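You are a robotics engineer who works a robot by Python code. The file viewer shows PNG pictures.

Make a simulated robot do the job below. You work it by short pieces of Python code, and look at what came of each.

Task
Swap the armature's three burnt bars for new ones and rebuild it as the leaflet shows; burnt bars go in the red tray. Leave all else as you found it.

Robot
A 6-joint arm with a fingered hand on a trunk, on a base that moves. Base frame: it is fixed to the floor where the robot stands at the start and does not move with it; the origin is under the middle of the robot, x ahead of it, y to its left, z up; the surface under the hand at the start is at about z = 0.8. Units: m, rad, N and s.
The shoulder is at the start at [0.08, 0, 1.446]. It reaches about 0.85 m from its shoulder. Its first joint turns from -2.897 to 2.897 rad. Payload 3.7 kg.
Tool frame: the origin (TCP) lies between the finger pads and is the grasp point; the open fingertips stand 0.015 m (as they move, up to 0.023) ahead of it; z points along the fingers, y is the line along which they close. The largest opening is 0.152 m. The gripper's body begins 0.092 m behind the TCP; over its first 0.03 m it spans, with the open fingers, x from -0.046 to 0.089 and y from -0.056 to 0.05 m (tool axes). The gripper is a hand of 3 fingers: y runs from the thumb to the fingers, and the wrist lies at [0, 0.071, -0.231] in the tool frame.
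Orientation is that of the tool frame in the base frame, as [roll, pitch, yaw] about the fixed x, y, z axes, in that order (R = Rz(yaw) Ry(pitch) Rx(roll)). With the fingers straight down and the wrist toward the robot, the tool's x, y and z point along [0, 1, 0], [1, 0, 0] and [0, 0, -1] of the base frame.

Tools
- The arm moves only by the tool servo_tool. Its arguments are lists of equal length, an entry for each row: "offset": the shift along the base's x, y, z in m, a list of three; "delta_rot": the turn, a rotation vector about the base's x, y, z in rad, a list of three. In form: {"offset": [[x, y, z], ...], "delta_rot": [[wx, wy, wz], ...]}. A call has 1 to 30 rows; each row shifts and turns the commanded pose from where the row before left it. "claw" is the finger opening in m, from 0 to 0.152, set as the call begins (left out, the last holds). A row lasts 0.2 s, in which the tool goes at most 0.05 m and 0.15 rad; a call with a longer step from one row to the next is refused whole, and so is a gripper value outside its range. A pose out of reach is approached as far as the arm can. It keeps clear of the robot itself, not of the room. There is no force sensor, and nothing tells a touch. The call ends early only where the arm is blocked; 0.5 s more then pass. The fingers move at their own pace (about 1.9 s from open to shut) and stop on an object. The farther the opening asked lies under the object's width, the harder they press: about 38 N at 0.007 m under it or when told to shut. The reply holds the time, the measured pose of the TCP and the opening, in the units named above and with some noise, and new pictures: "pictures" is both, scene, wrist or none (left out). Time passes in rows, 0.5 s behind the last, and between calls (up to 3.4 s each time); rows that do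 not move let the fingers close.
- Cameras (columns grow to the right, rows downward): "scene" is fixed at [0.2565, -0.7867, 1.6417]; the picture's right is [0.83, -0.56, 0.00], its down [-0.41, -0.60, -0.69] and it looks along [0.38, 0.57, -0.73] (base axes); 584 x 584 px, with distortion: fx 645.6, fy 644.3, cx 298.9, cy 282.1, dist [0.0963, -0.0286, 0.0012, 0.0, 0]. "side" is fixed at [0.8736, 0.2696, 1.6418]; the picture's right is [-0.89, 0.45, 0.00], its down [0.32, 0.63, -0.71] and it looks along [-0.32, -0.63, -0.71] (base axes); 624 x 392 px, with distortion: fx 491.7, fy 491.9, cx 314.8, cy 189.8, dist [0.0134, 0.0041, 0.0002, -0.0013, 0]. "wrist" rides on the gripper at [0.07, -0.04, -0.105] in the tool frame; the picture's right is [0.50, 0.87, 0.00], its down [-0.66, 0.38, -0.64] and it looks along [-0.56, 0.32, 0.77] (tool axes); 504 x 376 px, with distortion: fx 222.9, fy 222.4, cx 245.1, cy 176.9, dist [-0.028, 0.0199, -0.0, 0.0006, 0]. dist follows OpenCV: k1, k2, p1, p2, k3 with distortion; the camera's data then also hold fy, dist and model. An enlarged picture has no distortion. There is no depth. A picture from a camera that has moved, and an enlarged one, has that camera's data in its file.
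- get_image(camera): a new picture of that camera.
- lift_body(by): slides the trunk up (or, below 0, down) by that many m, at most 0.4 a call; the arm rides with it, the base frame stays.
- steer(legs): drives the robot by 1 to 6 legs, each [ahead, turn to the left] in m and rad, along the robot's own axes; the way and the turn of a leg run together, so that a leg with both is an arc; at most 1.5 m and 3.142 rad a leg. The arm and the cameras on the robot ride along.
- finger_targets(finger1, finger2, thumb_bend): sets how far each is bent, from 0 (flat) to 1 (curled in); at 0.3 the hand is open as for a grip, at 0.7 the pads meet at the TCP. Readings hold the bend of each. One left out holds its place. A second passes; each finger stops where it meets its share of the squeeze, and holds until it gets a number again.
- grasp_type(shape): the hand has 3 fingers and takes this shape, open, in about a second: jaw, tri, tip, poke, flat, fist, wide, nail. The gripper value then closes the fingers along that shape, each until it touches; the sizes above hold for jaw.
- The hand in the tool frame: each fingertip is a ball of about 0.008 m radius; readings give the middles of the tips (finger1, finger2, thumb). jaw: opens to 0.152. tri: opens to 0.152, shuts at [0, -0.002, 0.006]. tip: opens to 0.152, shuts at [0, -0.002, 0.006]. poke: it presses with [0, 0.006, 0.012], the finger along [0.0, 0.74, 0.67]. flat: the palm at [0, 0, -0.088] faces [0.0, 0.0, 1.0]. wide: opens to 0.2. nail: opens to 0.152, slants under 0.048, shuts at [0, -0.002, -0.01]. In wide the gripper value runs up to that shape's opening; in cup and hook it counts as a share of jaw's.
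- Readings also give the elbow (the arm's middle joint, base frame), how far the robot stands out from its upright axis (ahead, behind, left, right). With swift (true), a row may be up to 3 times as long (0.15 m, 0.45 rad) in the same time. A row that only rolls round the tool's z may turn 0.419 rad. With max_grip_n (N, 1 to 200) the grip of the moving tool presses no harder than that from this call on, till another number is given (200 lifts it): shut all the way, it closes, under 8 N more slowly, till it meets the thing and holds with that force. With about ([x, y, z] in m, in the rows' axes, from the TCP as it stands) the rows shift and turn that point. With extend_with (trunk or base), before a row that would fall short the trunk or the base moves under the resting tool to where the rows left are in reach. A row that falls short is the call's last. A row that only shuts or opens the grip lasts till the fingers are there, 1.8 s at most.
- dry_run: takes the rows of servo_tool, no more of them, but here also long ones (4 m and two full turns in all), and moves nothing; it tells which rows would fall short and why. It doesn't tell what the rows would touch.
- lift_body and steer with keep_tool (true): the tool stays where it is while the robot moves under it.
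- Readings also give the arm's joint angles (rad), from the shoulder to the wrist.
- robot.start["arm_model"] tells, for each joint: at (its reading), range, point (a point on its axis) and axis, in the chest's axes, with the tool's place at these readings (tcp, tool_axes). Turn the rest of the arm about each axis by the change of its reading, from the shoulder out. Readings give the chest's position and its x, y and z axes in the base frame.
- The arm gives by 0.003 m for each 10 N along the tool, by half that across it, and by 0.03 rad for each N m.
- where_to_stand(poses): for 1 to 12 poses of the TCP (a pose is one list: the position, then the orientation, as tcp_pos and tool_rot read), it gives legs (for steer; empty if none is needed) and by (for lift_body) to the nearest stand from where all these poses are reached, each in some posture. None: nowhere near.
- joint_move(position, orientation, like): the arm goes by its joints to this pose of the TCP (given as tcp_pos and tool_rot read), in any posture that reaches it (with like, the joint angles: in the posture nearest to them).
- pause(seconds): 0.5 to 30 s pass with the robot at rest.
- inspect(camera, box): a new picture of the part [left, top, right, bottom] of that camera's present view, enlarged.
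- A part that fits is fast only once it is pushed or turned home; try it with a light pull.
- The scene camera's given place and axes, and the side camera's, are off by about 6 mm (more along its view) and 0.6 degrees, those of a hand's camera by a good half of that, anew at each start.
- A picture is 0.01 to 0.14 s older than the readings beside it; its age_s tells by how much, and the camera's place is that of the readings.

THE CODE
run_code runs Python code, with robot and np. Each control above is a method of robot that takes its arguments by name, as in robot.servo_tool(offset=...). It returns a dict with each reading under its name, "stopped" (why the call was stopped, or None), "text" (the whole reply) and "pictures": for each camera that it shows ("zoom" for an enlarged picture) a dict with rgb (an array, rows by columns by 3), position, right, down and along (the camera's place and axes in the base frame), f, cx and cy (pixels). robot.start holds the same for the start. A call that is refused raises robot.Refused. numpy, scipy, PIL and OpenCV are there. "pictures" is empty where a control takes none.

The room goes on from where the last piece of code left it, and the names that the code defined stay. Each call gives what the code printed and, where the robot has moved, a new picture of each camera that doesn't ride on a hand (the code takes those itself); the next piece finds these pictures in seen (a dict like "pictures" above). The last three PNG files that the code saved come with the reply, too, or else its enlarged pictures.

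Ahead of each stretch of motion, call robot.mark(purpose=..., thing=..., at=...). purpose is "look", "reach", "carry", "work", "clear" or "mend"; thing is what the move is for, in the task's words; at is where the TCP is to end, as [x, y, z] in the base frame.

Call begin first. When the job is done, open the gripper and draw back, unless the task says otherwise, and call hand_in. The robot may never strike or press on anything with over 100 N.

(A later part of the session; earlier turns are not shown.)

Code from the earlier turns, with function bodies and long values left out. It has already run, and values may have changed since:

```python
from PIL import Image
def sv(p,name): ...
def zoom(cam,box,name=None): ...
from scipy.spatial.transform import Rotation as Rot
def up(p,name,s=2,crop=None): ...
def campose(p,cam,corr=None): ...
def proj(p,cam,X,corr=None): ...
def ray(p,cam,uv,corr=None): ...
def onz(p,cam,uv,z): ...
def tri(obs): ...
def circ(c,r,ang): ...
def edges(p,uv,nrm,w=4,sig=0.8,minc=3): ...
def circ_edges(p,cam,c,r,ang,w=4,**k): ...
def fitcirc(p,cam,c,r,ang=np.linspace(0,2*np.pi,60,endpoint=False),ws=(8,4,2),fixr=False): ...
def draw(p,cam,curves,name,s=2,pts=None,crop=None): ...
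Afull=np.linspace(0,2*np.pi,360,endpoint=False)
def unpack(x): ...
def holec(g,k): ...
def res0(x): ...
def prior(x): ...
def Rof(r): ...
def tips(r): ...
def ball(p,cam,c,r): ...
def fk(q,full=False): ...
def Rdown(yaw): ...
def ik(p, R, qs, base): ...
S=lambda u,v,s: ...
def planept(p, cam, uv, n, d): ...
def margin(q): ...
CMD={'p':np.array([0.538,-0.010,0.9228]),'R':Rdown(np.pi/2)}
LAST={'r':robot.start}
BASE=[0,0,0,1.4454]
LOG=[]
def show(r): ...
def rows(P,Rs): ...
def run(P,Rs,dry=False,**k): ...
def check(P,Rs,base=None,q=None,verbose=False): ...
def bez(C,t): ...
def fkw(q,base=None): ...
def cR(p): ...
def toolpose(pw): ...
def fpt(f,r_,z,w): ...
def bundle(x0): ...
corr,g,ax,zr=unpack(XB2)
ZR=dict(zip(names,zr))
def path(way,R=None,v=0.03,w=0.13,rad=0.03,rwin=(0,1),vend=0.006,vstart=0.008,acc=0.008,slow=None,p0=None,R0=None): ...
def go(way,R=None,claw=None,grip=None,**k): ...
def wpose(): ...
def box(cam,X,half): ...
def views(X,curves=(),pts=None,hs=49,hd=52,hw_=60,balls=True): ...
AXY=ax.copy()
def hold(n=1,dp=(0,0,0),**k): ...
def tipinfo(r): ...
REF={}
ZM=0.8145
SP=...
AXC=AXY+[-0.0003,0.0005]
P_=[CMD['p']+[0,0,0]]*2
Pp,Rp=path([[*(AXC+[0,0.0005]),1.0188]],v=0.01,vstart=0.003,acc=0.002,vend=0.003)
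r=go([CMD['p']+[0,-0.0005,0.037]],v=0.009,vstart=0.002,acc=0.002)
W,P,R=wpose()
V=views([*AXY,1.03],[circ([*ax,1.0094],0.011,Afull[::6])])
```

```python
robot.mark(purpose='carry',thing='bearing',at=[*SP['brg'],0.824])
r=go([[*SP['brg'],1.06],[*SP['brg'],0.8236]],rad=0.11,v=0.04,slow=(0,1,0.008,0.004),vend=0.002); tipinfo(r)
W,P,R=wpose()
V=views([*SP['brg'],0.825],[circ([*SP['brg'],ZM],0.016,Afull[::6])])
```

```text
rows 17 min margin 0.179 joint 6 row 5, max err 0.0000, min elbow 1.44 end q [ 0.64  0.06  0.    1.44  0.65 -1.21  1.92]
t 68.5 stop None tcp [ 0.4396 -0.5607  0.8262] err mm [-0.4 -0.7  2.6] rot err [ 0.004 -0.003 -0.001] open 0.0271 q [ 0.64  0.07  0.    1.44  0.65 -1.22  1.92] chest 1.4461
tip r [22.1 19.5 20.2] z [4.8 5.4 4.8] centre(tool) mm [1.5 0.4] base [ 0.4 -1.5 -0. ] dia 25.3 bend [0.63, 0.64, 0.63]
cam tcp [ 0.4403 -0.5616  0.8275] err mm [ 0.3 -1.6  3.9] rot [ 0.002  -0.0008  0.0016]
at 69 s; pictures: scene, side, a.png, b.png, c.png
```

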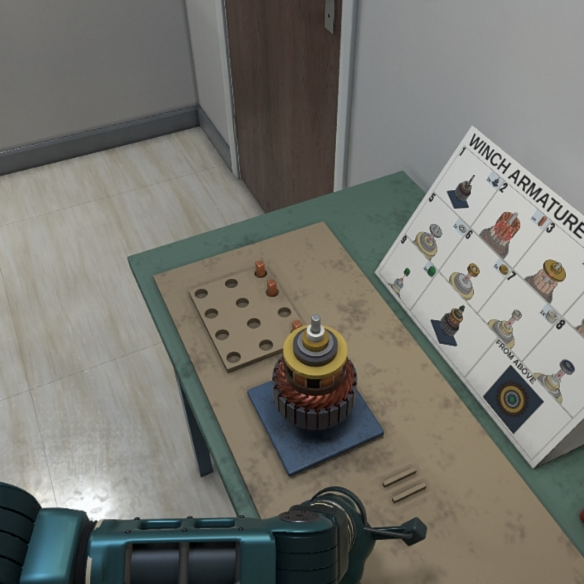

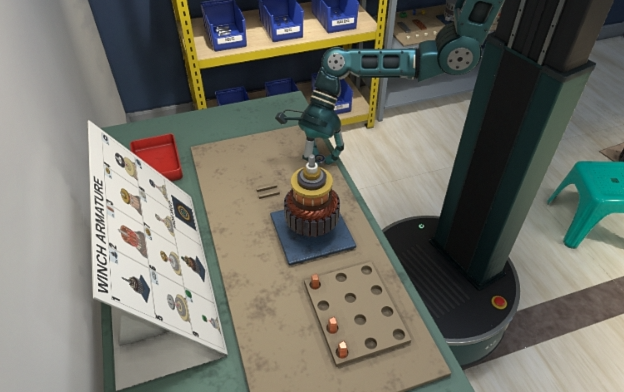

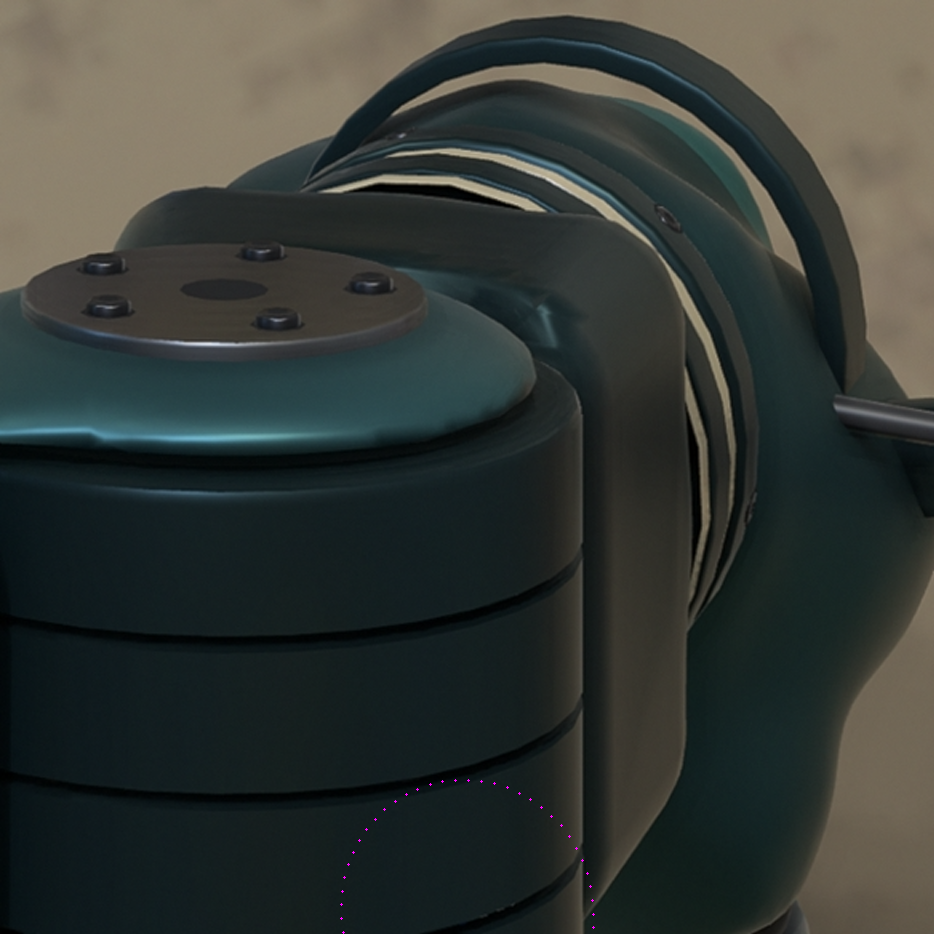

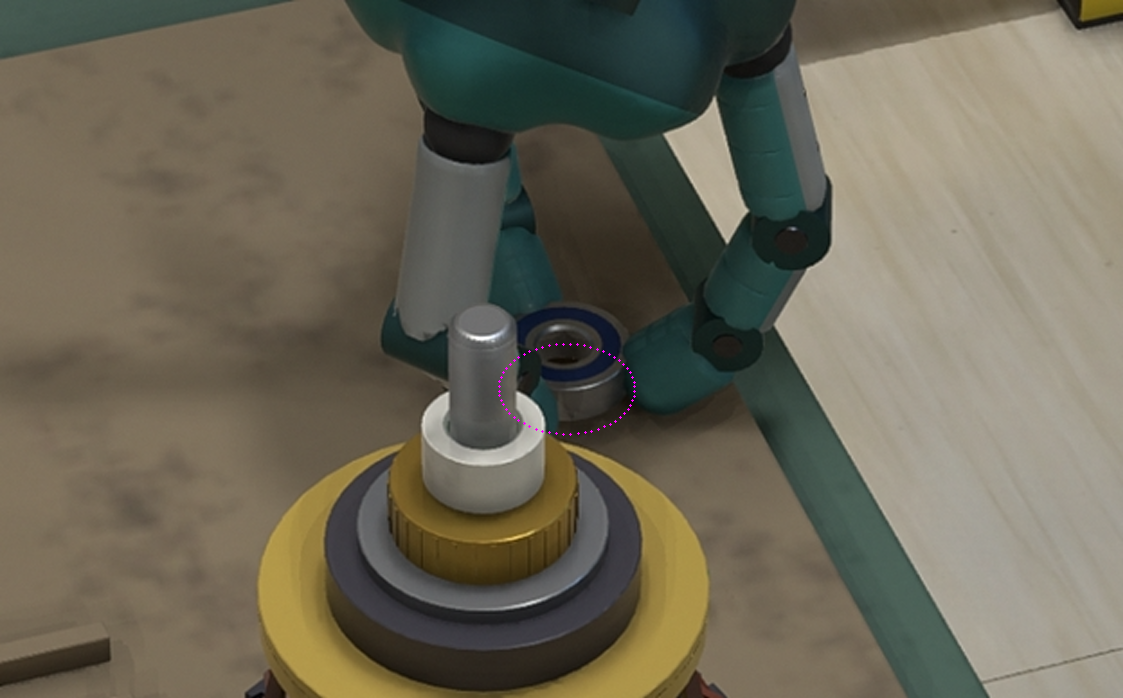

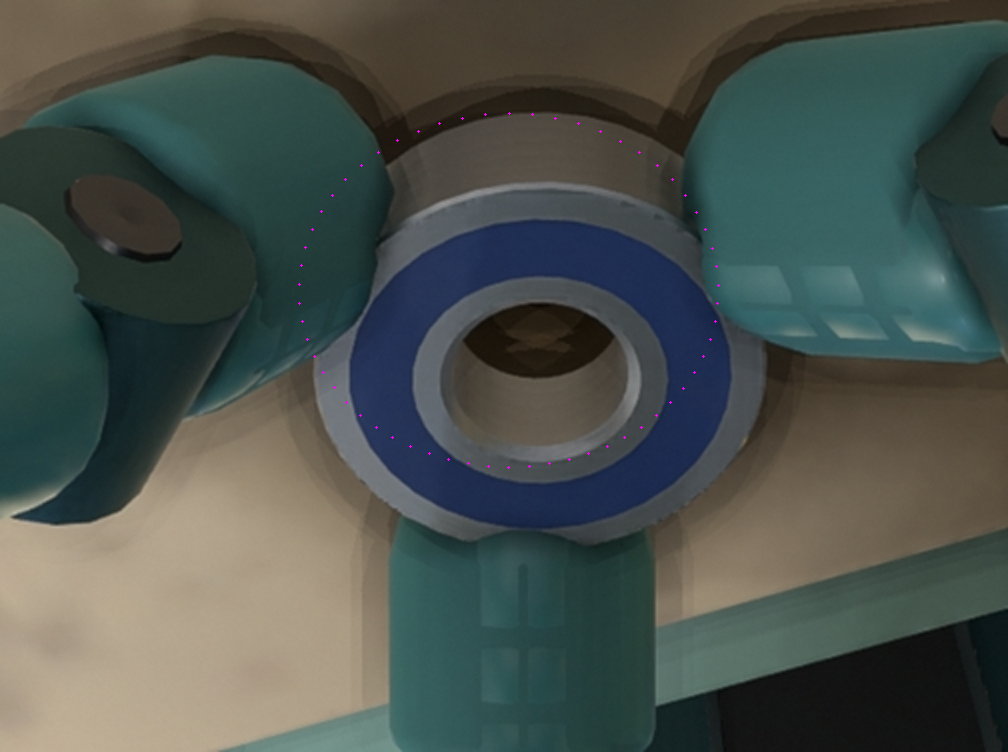

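```python
robot.mark(purpose='clear',thing='bearing',at=CMD['p'].tolist())
r=hold(1,dp=(0,0,0.0015),claw=0.040,max_grip_n=8); tipinfo(r)
W,P,R=wpose(); zb=zoom('wrist',box('wrist',[*SP['brg'],0.822],60)); draw(zb,'wrist',[circ([*SP['brg'],ZM+0.0092],0.016,Afull[::6])],'d.png',2); REF['brg_park']=(zb,P,R,r,CMD['p'].copy())
robot.mark(purpose='reach',thing='sleeve',at=[*AXC,1.009])
r=go([[*SP['brg'],1.085],[*AXC,1.075],[*AXC,1.0090]],rad=[0.12,0.025],v=0.04,vend=0.004)
r=hold(1,claw=0.0,max_grip_n=15); tipinfo(r)
W,P,R=wpose()
zb=zoom('wrist',box('wrist',[*AXY,1.005],60)); draw(zb,'wrist',[circ([*ax,1.0094],0.011,Afull[::6])],'e.png',2); REF['slv']=(zb,P,R,r,CMD['p'].copy())
zb=zoom('scene',box('scene',[*AXY,1.005],49)); draw(zb,'scene',[circ([*ax,1.0094],0.011,Afull[::6])],'f.png',1.5)
```

```text
t 69.2 stop None tcp [ 0.4412 -0.5604  0.8263] err mm [ 1.2 -0.4  1.2] rot err [ 0.003 -0.001 -0.001] open 0.0306 q [ 0.64  0.07  0.    1.45  0.65 -1.22  1.92] chest 1.445
tip r [24.7 21.8 22.6] z [5.3 6.3 5.9] centre(tool) mm [1.6 0.4] base [ 0.5 -1.6 -0. ] dia 30.2 bend [0.62, 0.63, 0.62]
cam tcp [ 0.4411 -0.5611  0.8279] err mm [ 1.1 -1.1  2.8] rot [ 0.0011 -0.0004 -0.0012]
rows 17 min margin 0.107 joint 6 row 8, max err 0.0000, min elbow 1.50 end q [ 0.    0.34  0.    1.77  0.28 -1.46  2.76]
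t 73.3 stop None tcp [ 0.5594 -0.3619  1.0111] err mm [-0.8  0.3  2.1] rot err [0.002 0.004 0.   ] open 0.039 q [ 0.    0.34  0.    1.78  0.28 -1.48  2.77] chest 1.445
t 74.6 stop None tcp [ 0.5591 -0.3621  1.0115] err mm [-1.1  0.1  2.5] rot err [0.001 0.002 0.001] open 0.0178 q [ 0.    0.34  0.    1.78  0.28 -1.48  2.77] chest 1.445
tip r [17.1 14.8 17.4] z [6.  5.5 6.1] centre(tool) mm [ 1.4 -1. ] base [ 1.6 -0.7 -0. ] dia 17.0 bend [0.65, 0.66, 0.65]
cam tcp [ 0.558  -0.3631  1.0126] err mm [-2.3 -1.   3.6] rot [0.0009 0.0031 0.0008]
at 75 s; pictures: scene, side, d.png, e.png, f.png
```

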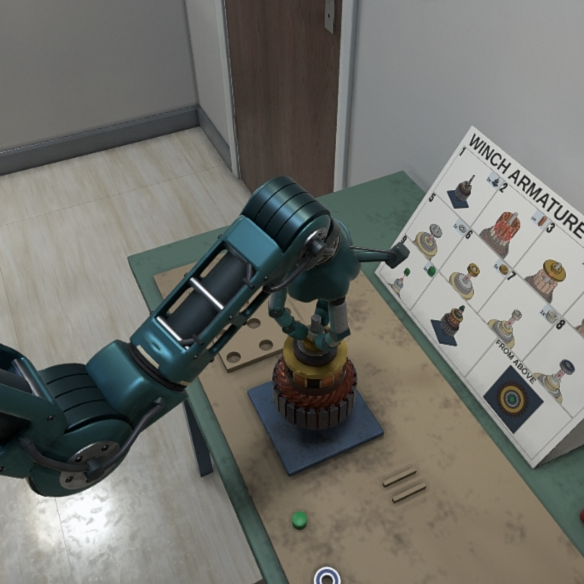

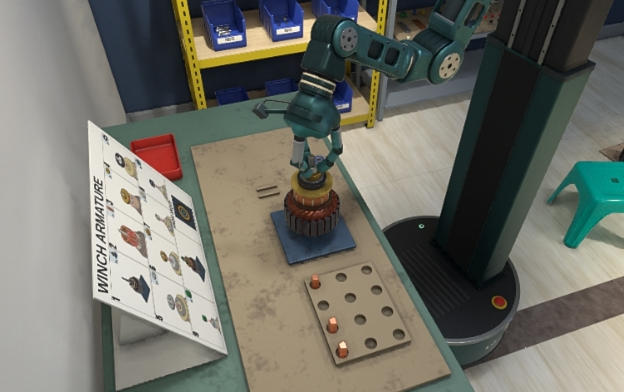

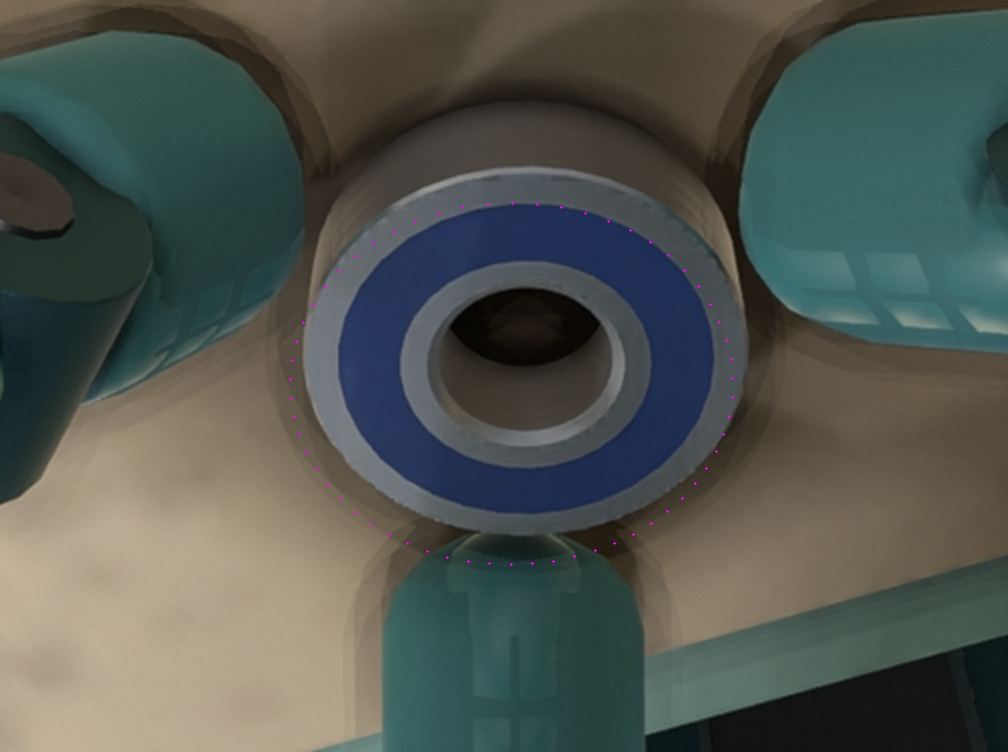

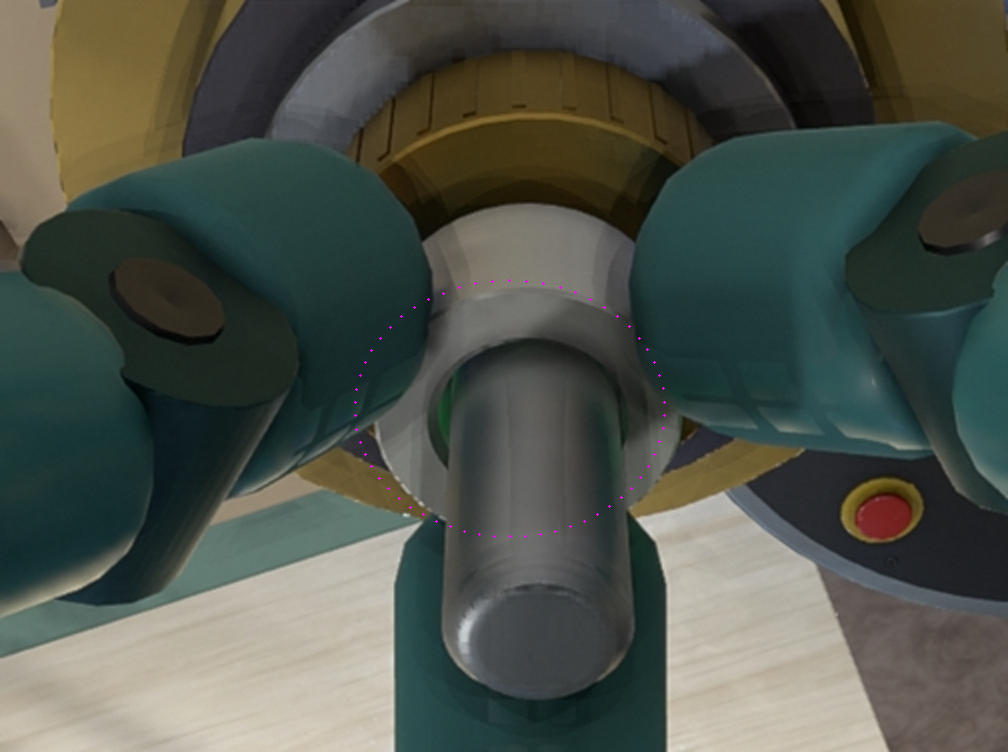

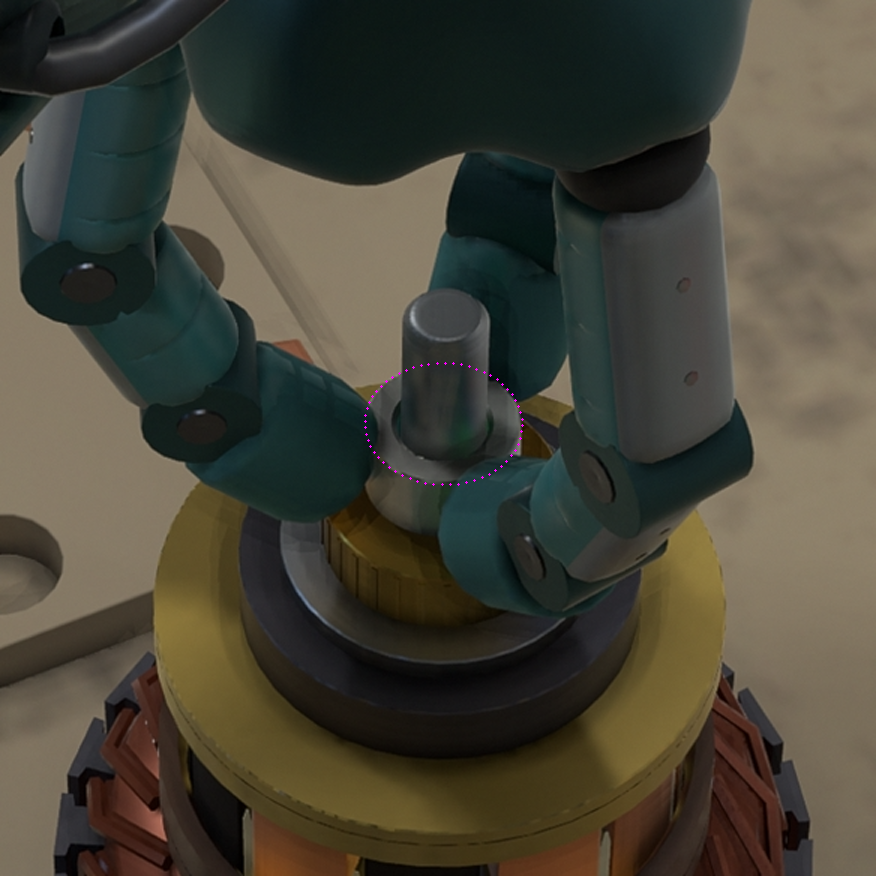

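```python
def fkr(r):
    b=[BASE[0],BASE[1],BASE[2],r['chest position'][2]]; return fkw(np.array(r['joint angles']),b)
for r_,p_,R_ in LOG[2:]:
    print(r_['clock'],((np.array(r_['tcp_pos'])-p_)*1e3).round(1),((fkr(r_)[0]-p_)*1e3).round(1),np.array(r_['chest position']),r_['chest axes'][0])
def est(r=None):
    r=LAST['r'] if r is None else r
    W=robot.get_image(camera='wrist')['pictures']['wrist']
    return (np.array(r['tcp_pos'])+toolpose(W)[0]+fkr(r)[0])/3
def sync(k=1.0):
    d=k*(est()-CMD['p']); CMD['p']=CMD['p']+d; print('sync mm',(d*1e3).round(1))
sync()
robot.mark(purpose='carry',thing='sleeve',at=[*SP['slv'],0.8295])
zgrip=CMD['p'][2]-0.9969; print(zgrip)
r=go([[*CMD['p'][:2],1.078],[*SP['slv'],1.06],[*SP['slv'],ZM+zgrip+0.0003]],rad=[0.022,0.13],v=0.04,slow=(0.04,0.01,0.008,0.004),vstart=0.003,vend=0.002); tipinfo(r)
W,P,R=wpose()
zb=zoom('wrist',box('wrist',[*SP['slv'],0.822],60)); draw(zb,'wrist',[circ([*SP['slv'],ZM],0.011,Afull[::6])],'a.png',2)
zb=zoom('side',box('side',[*SP['slv'],0.822],52)); draw(zb,'side',[circ([*SP['slv'],ZM],0.011,Afull[::6])],'b.png',2)
```

```text
40.6 [ 0.5 -1.1 -0.2] [-0.  -1.  -1.7] [ 0.0307 -0.436   1.4452] [0.9966, 0.0826, -0.0001]
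43.0 [-0.1 -1.8 -1.5] [-0.9 -1.1 -1.3] [ 0.031  -0.436   1.4451] [0.9966, 0.0826, -0.0004]
45.3 [ 1.3 -1.   0.9] [-0.4 -0.2  0.7] [ 0.0305 -0.4359  1.4452] [0.9966, 0.0826, 0.0]
48.8 [ 0.3 -0.4  0.9] [-0.8  0.4  0.1] [ 0.0306 -0.4359  1.4452] [0.9966, 0.0826, 0.0]
49.5 [-0.1 -0.7  1.2] [-0.4  0.1  0.4] [ 0.0304 -0.4359  1.4452] [0.9966, 0.0826, 0.0001]
52.0 [ 0.5 -0.2  1.4] [ 0.1 -0.1  1. ] [ 0.0302 -0.436   1.4452] [0.9966, 0.0827, 0.0002]
55.4 [ 1.5 -1.6  1.1] [ 0.1 -0.7  0.5] [ 0.0307 -0.4358  1.4452] [0.9966, 0.0827, -0.0002]
56.7 [ 1.3 -1.6  1.1] [-0.  -0.7  0.7] [ 0.0308 -0.4359  1.4452] [0.9966, 0.0826, -0.0002]
58.9 [-0.4 -1.7  0.8] [-1.6  0.1  0.8] [ 0.0303 -0.436   1.4452] [0.9966, 0.0826, 0.0002]
61.7 [0.4 0.3 0.8] [-0.8 -0.4  1.3] [ 0.0306 -0.4359  1.4452] [0.9966, 0.0826, 0.0]
63.2 [0.7 0.6 0.8] [-1.  -0.4  0.9] [ 0.0307 -0.4358  1.4452] [0.9966, 0.0827, -0.0001]
64.9 [-0.7 -1.6  1.3] [-1.7 -1.7  1.2] [ 0.0309 -0.4357  1.4452] [0.9966, 0.0825, -0.0003]
68.5 [-0.4 -0.7  2.6] [ 0.6 -0.9  3.3] [ 0.0299 -0.4346  1.4461] [0.9966, 0.0826, 0.0011]
69.2 [ 1.2 -0.4  1.2] [ 0.4 -1.   1.6] [ 0.0311 -0.4356  1.445 ] [0.9966, 0.0826, 0.0002]
73.3 [-0.8  0.3  2.1] [-1.   0.5  2.4] [ 0.0316 -0.4355  1.445 ] [0.9966, 0.0827, -0.0001]
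74.6 [-1.1  0.1  2.5] [-1.5  0.5  2.4] [ 0.0313 -0.4357  1.445 ] [0.9966, 0.0826, 0.0]
sync mm [-1.6 -0.1  2.8]
0.014913255510013657
rows 23 min margin 0.112 joint 6 row 11, max err 0.0000, min elbow 1.31 end q [ 0.83  0.18  0.    1.31  0.69 -1.32  1.75]
t 79.7 stop None tcp [ 0.4308 -0.6362  0.8282] err mm [ 0.8 -1.2 -1.5] rot err [-0.    -0.002 -0.001] open 0.0179 q [ 0.84  0.18  0.    1.29  0.69 -1.31  1.74] chest 1.4451
tip r [15.7 14.8 17.4] z [5.7 5.5 6.1] centre(tool) mm [ 0.6 -1.4] base [1.5 0.2 0. ] dia 16.0 bend [0.66, 0.67, 0.65]
cam tcp [ 0.4293 -0.6379  0.8279] err mm [-0.7 -2.9 -1.8] rot [-0.      0.0013  0.0012]
at 80 s; pictures: scene, side, a.png, b.png
```

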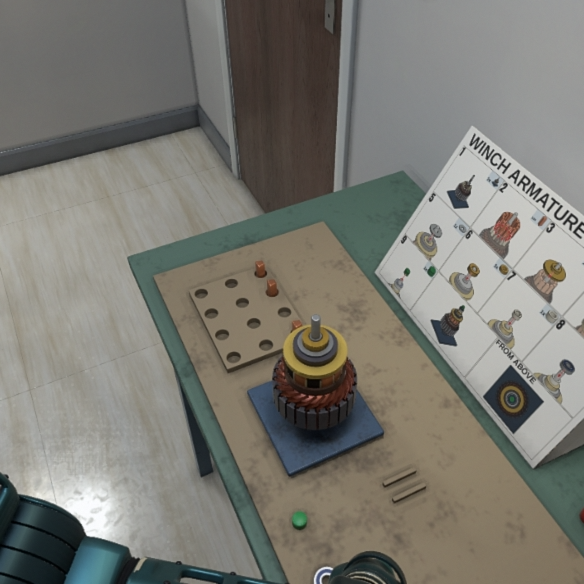

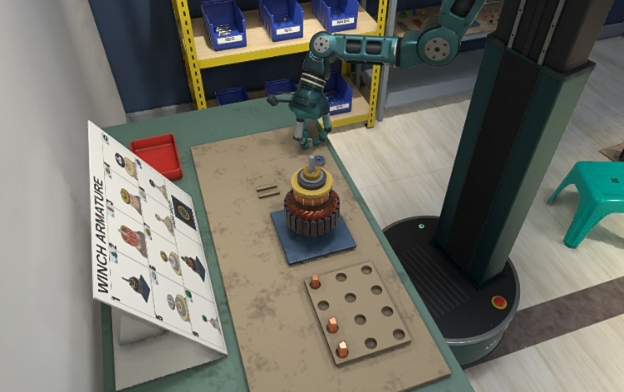

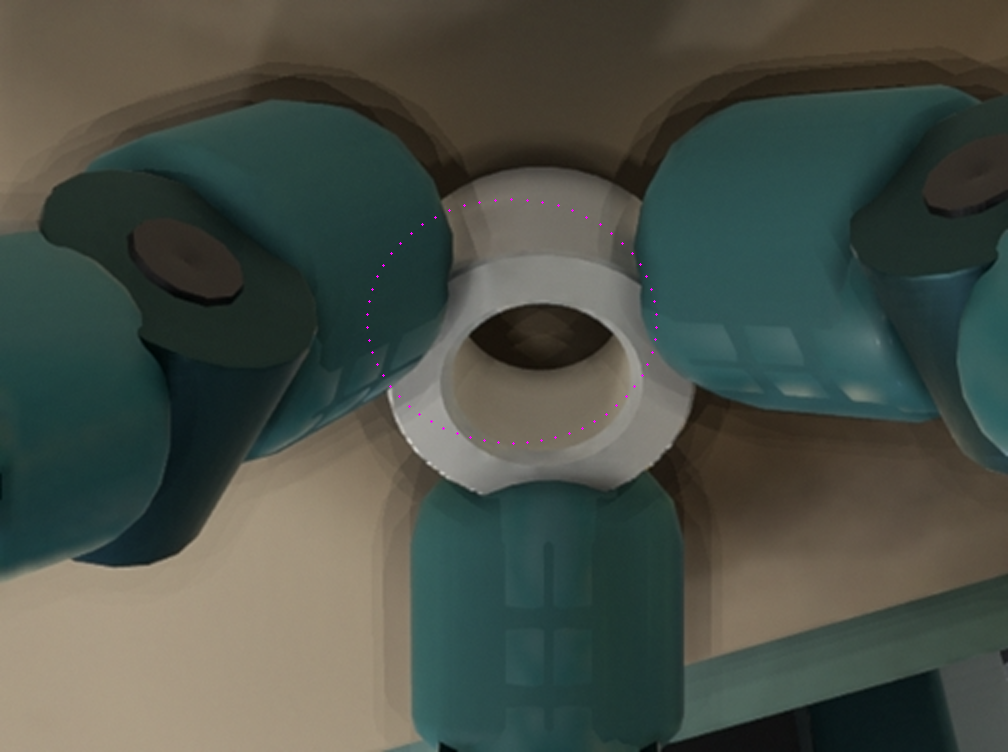

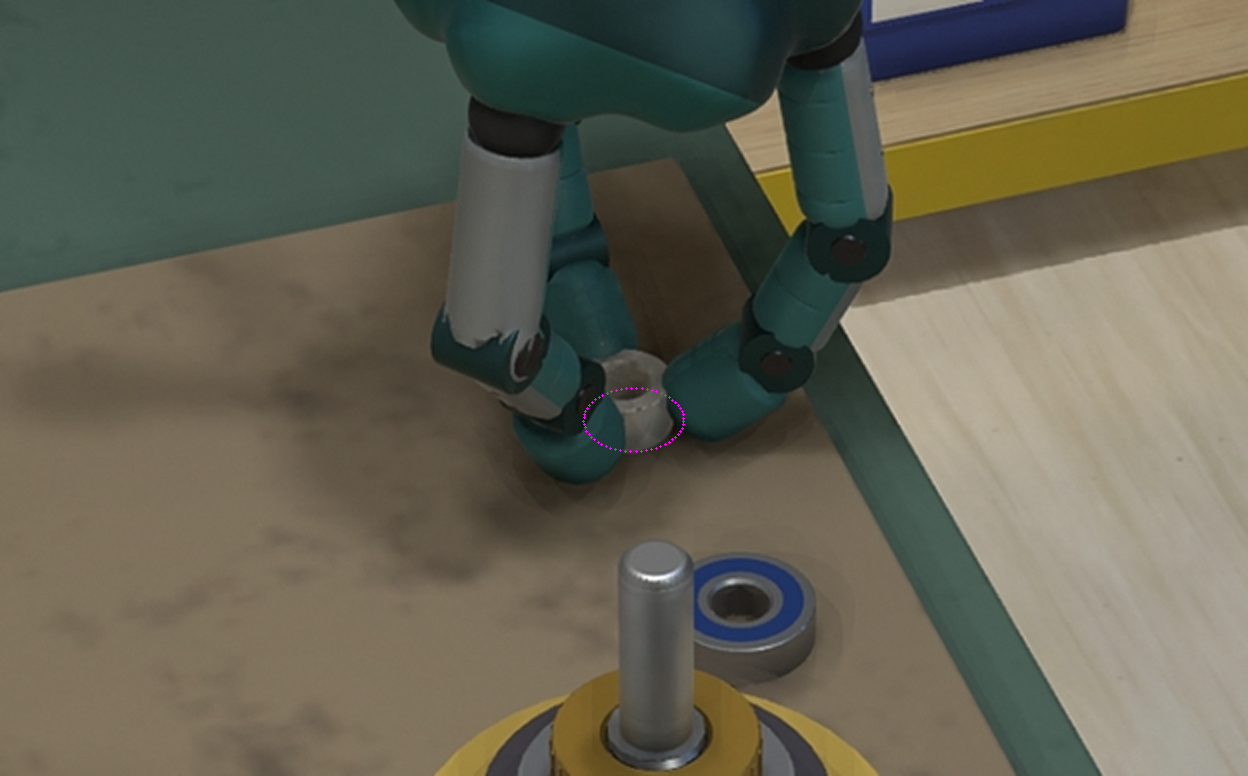

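```python
robot.mark(purpose='clear',thing='sleeve',at=(CMD['p']+[0,0,0.033]).tolist())
r=hold(1,claw=0.046,max_grip_n=8); sync()
W,P,R=wpose(); zb=zoom('wrist',box('wrist',[*SP['slv'],0.822],60)); draw(zb,'wrist',[circ([*SP['slv'],ZM],0.011,Afull[::6])],'a.png',2); REF['slv_park']=(zb,P,R,r,CMD['p'].copy())
# record of the nut as found
NUT0={'scene':zoom('scene',[267,303,365,401]),'side':zoom('side',[262,146,366,212])}
r=robot.lift_body(by=0.032); CMD['p']=CMD['p']+[0,0,0.032]; show(r); BASE[3]=r['chest position'][2]; sync()
ok=[]; q=np.array([0,0.3,0,1.7,0.2,-1.4,2.9])
for yw in range(-80,40,2):
    q,e=ik([*AXY,0.9985],Rdown(np.radians(yw)),q,BASE)
    if margin(q)[0]>0.015: ok.append(yw)
print(ok[0],ok[-1])
Y0,Y1=np.radians(ok[0]),np.radians(ok[-1])
robot.mark(purpose='reach',thing='nut',at=[*AXY,0.9985])
r=go([[*SP['slv'],1.08],[*AXY,1.07],[*AXY,0.9990]],Rdown(Y0),rad=[0.14,0.022],v=0.04,vend=0.003,rwin=(0.3,0.9))
W,P,R=wpose(); print(est()-[*AXY,0])
zb=zoom('wrist',box('wrist',[*AXY,0.992],60)); draw(zb,'wrist',[circ([*ax,ZR[k][0]],ZR[k][1],Afull[::6]) for k in ('nut_t','wsh_t','rng_t','yel_t')],'b.png',2)
up(NUT0['scene'],'c.png',2)
```

```text
t 81.4 stop None tcp [ 0.4295 -0.6366  0.8274] err mm [-0.5 -1.6 -2.3] rot err [-0.002 -0.003 -0.001] open 0.053 q [ 0.84  0.18  0.    1.3   0.69 -1.31  1.74] chest 1.4463
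sync mm [-0.  -1.8 -1.5]
cam tcp [ 0.4305 -0.6364  0.8288] err mm [0.5 0.3 0.6] rot [-0.0036 -0.0007 -0.0016]
t 82.5 stop None tcp [ 0.4306 -0.6359  0.8584] err mm [ 0.6  0.9 -1.8] rot err [ 0.001 -0.001 -0.001] open 0.0453 q [ 0.84  0.18  0.    1.3   0.69 -1.31  1.74] chest 1.4772
sync mm [-0.   0.8 -1.5]
-72 24
rows 18 min margin 0.032 joint 7 row 14, max err 0.0000, min elbow 1.35 end q [-0.03  0.29  0.    1.68  0.13 -1.28  2.95]
t 86.6 stop None tcp [ 0.5589 -0.3623  0.9984] err mm [-1.6  0.4 -0.6] rot err [-0.002  0.003 -0.001] open 0.0454 q [-0.04  0.28  0.    1.69  0.13 -1.29  2.96] chest 1.4772
cam tcp [ 0.5589 -0.3619  1.    ] err mm [-1.7  0.8  1. ] rot [-0.0016  0.0047 -0.0005]
[-0.0021  0.0004  0.999 ]
at 87 s; pictures: scene, side, a.png, b.png, c.png
```

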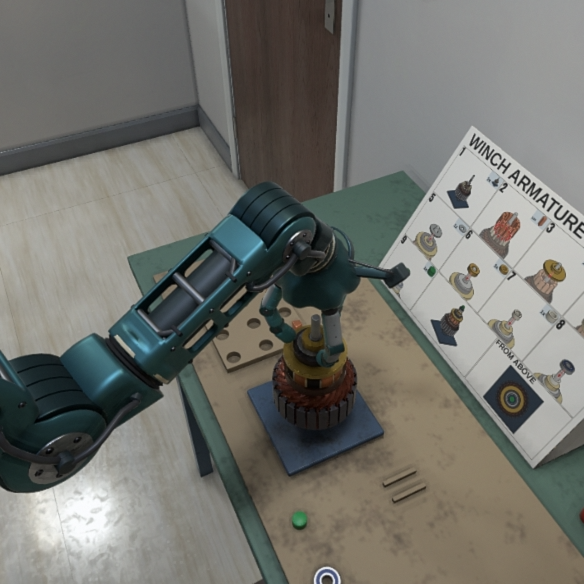

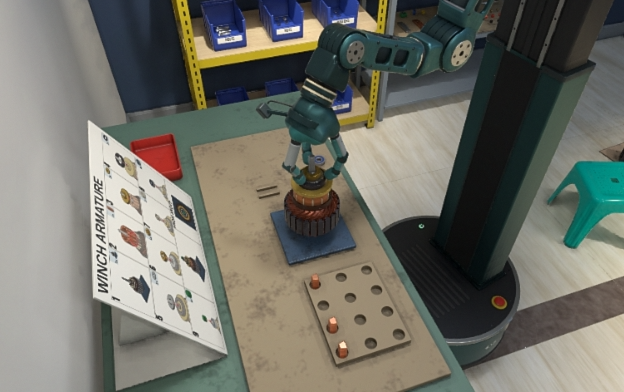

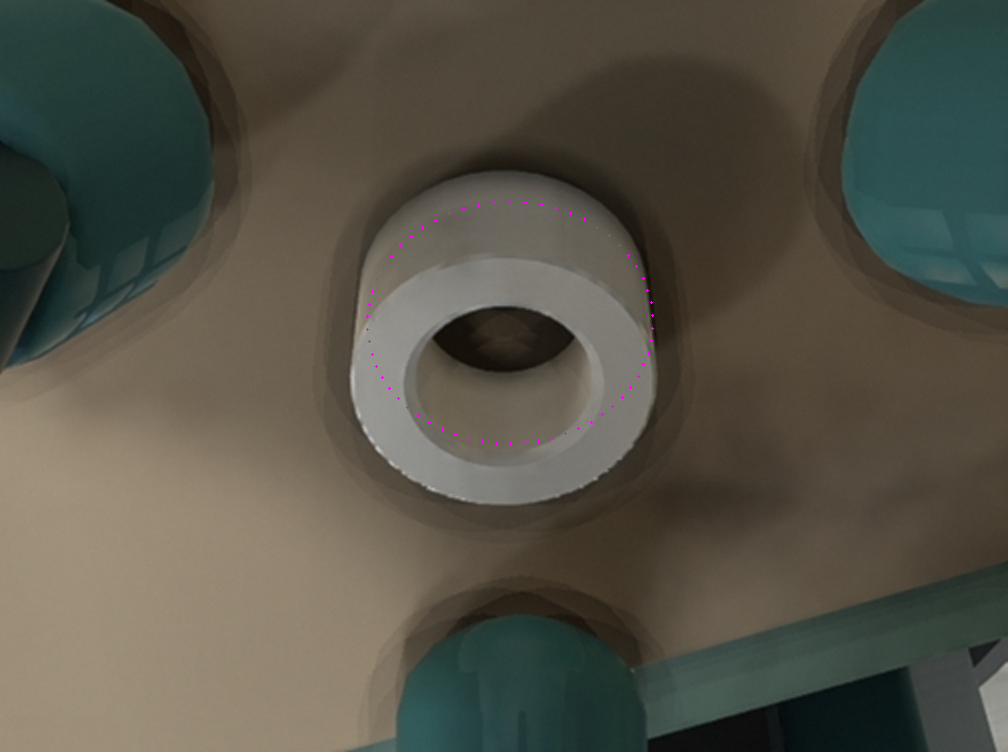

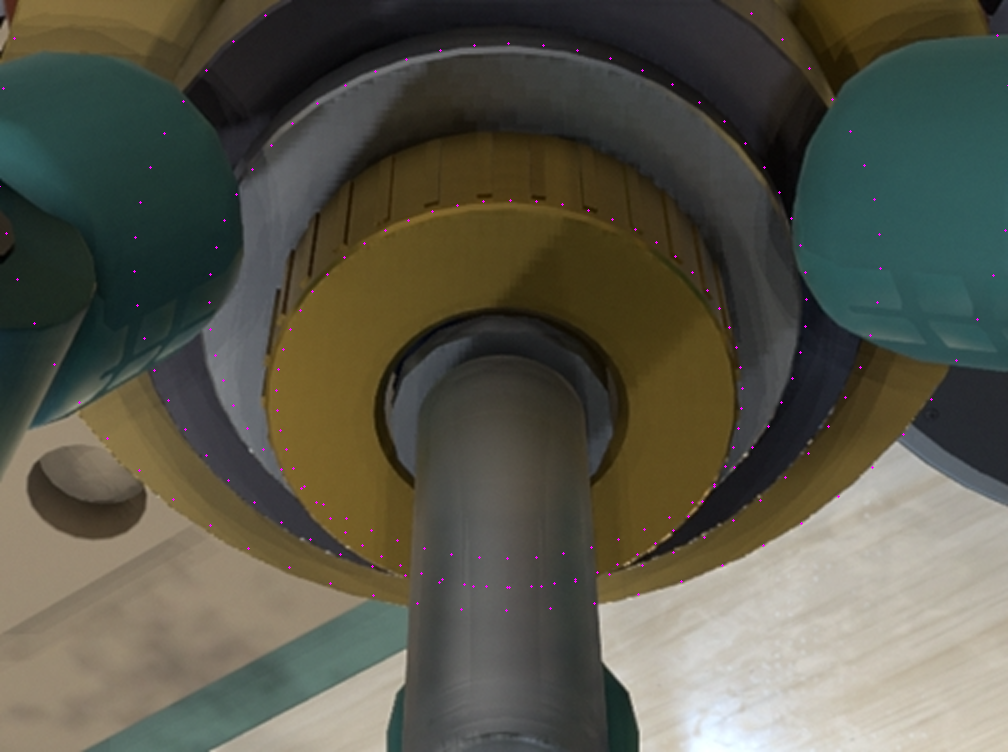

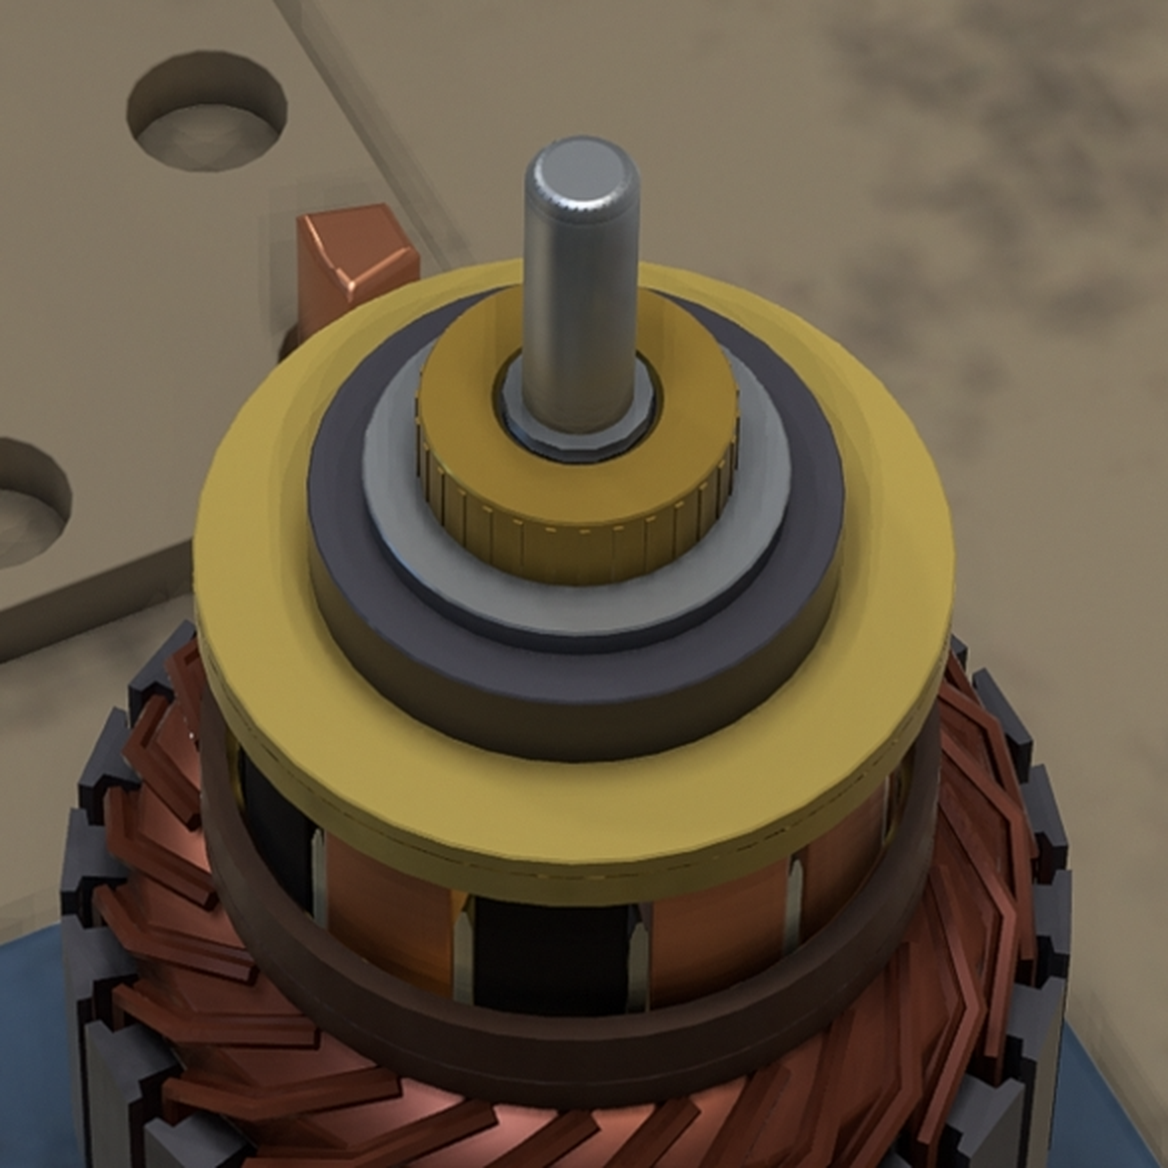

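```python
sync()
r=hold(3,dp=np.r_[AXY,0.9981]-CMD['p'],claw=0.0,max_grip_n=38); c=tipinfo(r); print(est()-[*AXY,0])
na=zoom('wrist',[195,130,315,220]); up(na,'a.png',2)
def turn(y1,dz=0,step=0.145,dxy=(0,0),pre=0,**k):
    y0=Rot.from_matrix(CMD['R']).as_euler('xyz')[2]; n=int(np.ceil(abs(y1-y0)/step))+2
    w=np.ones(n); w[0]=w[-1]=0.35; w[1]=w[-2]=0.75; f=np.cumsum(w)/w.sum()
    P=[CMD['p']]*pre+[CMD['p']+np.r_[dxy,dz]*x for x in f]; Rs=[CMD['R']]*pre+[Rdown(y0+(y1-y0)*x) for x in f]
    return run(P,Rs,**k)
robot.mark(purpose='work',thing='nut',at=CMD['p'].tolist())
r=turn(Y1,dz=0.0005); tipinfo(r); print(est()-[*AXY,0])
nb=zoom('wrist',[195,130,315,220]); up(nb,'b.png',2)
n1=zoom('scene',[267,303,365,401]); up(n1,'c.png',2)
```

```text
sync mm [-2.1  0.4  0. ]
t 87.7 stop None tcp [ 0.5622 -0.3625  0.9991] err mm [1.7 0.2 1. ] rot err [-0.003  0.001 -0.001] open 0.0255 q [-0.03  0.29  0.    1.67  0.13 -1.28  2.95] chest 1.4782
tip r [23.4 26.2 20.2] z [6.9 7.  7.6] centre(tool) mm [-1.4  3.2] base [-3.5  0.3  0. ] dia 30.8 bend [0.62, 0.61, 0.65]
[ 0.0016 -0.0004  0.9992]
t 90.9 stop None tcp [ 0.5602 -0.3591  0.9984] err mm [-0.3  3.6 -0.2] rot err [-0.004 -0.002  0.001] open 0.0261 q [ 0.07  0.58  0.    1.2   0.7  -1.99  1.38] chest 1.477
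tip r [18.5 19.9 15. ] z [3.7 3.5 3.9] centre(tool) mm [-0.8  2.9] base [ 0.5 -3.   0. ] dia 19.8 bend [0.66, 0.64, 0.65]
[0.0003 0.0029 0.9988]
at 91 s; pictures: scene, side, a.png, b.png, c.png
```

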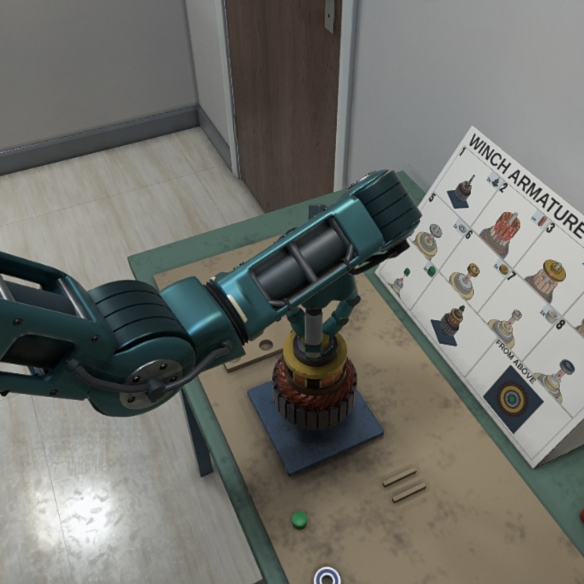

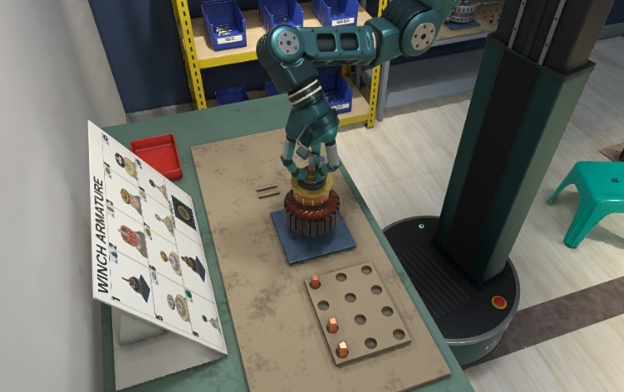

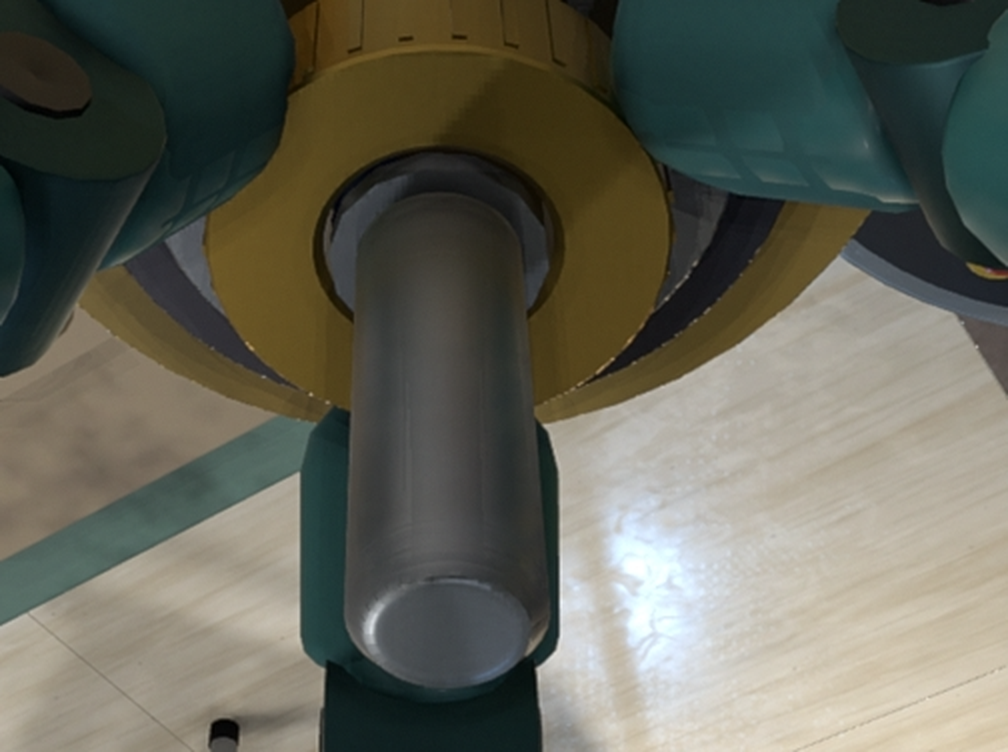

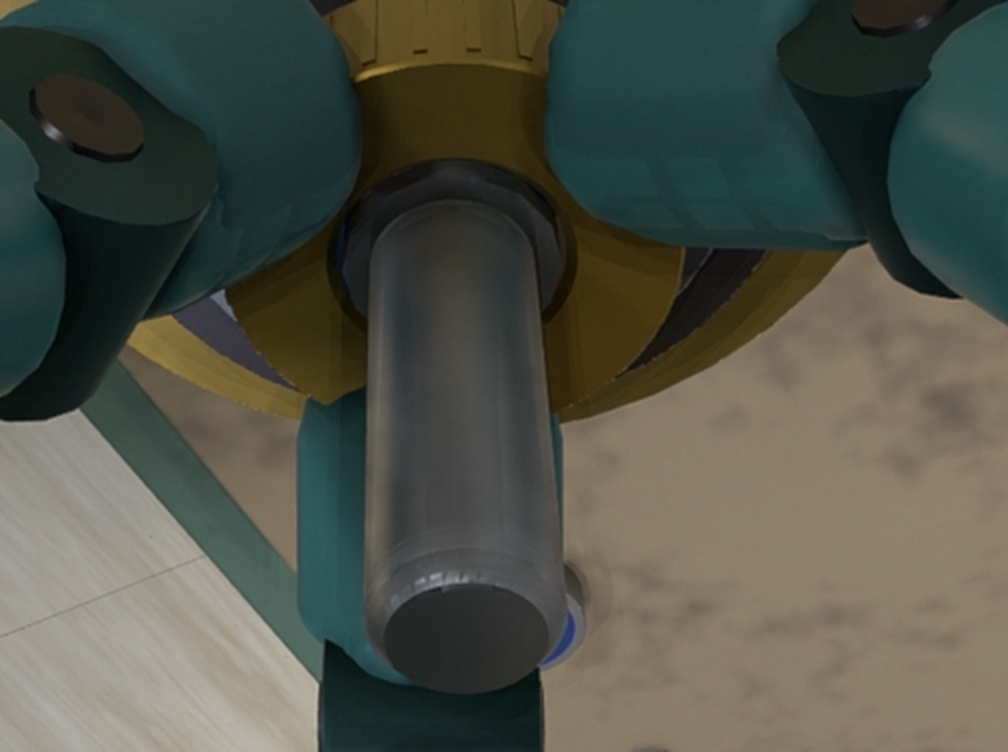

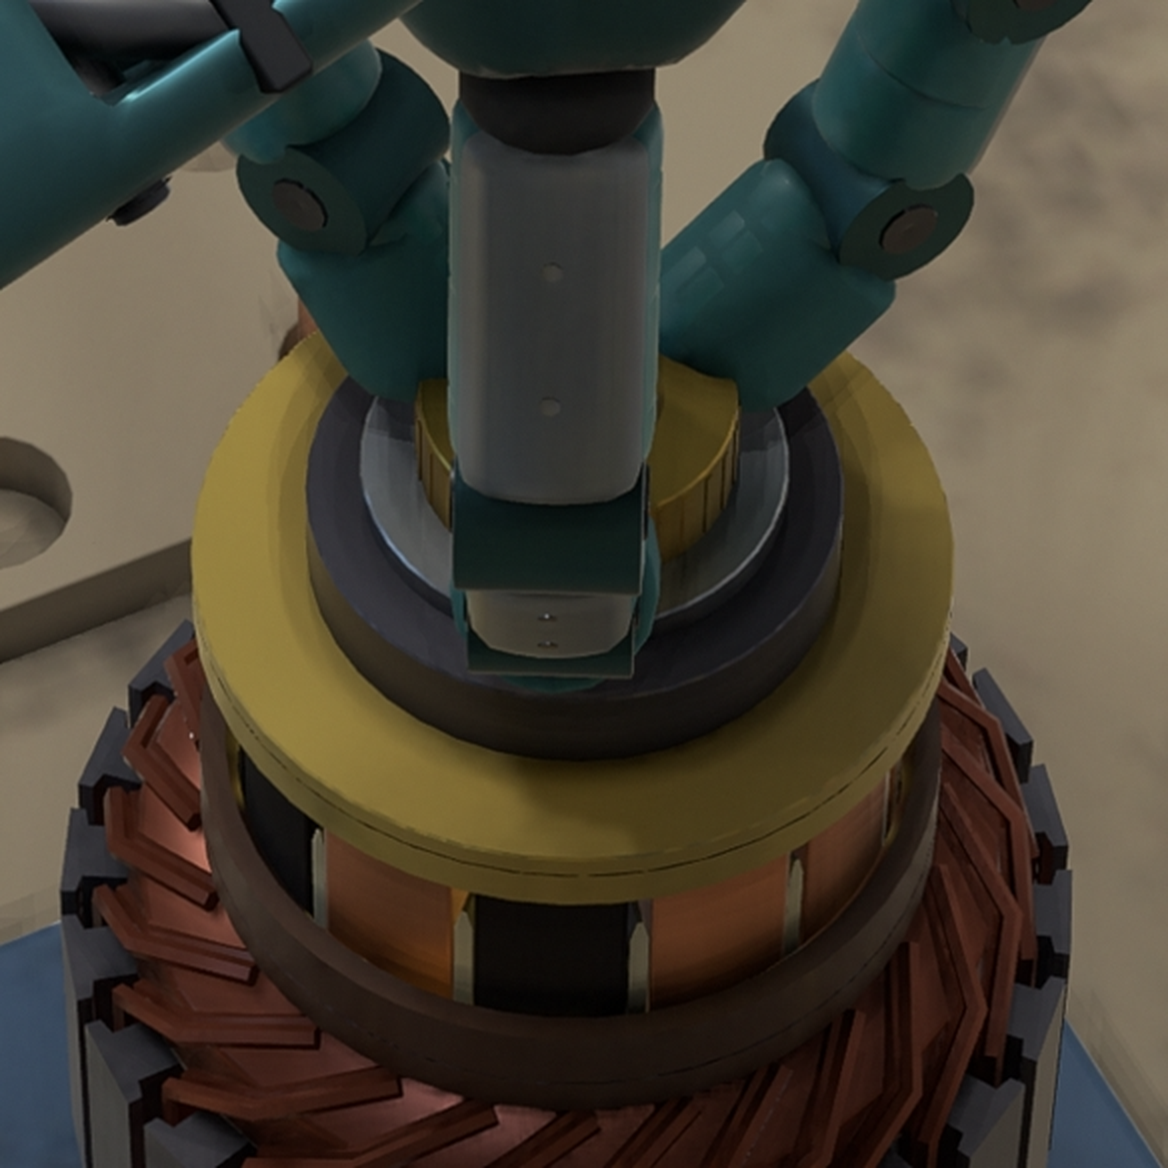

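```python
print(r['text'])
n1d=zoom('side',[262,140,366,206]); draw(n1d,'side',[ball(n1d,'side',c,0.008) for c in tips(r)],'a.png',2,pts=tips(r))
nb2=zoom('wrist',[170,95,330,215]); draw(nb2,'wrist',[circ([*ax,ZR[k][0]],ZR[k][1],Afull[::4]) for k in ('nut_t','nut_b','wsh_t')],'b.png',2,pts=tips(r))
a_=NUT0['scene']['rgb'].astype(float).mean(2); b_=n1['rgb'].astype(float).mean(2)
im=np.stack([a_,b_,b_],-1).clip(0,255).astype(np.uint8); Image.fromarray(im).resize((1168,1168),Image.LANCZOS).save('c.png')
```

```text
clock: 90.9
tcp_pos: [0.5602, -0.3591, 0.9984]
tool_rot: [3.137, 0.0, 0.42]
opening: 0.0261
shape: jaw
bend: [0.66, 0.64, 0.65]
fingertips: [[0.0159, 0.0094, 0.0037], [-0.0174, 0.0097, 0.0035], [-0.0005, -0.015, 0.0039]]
joint angles: [0.073, 0.578, 0.0, 1.199, 0.698, -1.988, 1.384]
elbow: [0.3267, -0.4276, 1.2078]
joints allow a turn about the tool's z of: [1.571, 0.0]
trunk travel left (down, up): [-0.838, 0.002]
robot x, y, heading: [0.0314, -0.4367, 0.08]
stands out: [0.611, 0.268, 0.304, 0.304]
chest position: [0.0293, -0.4342, 1.477]
chest axes: [[0.9966, 0.0827, 0.0007], [-0.0827, 0.9966, -0.0014], [-0.0008, 0.0013, 1.0]]
at 91 s; pictures: a.png, b.png, c.png
```

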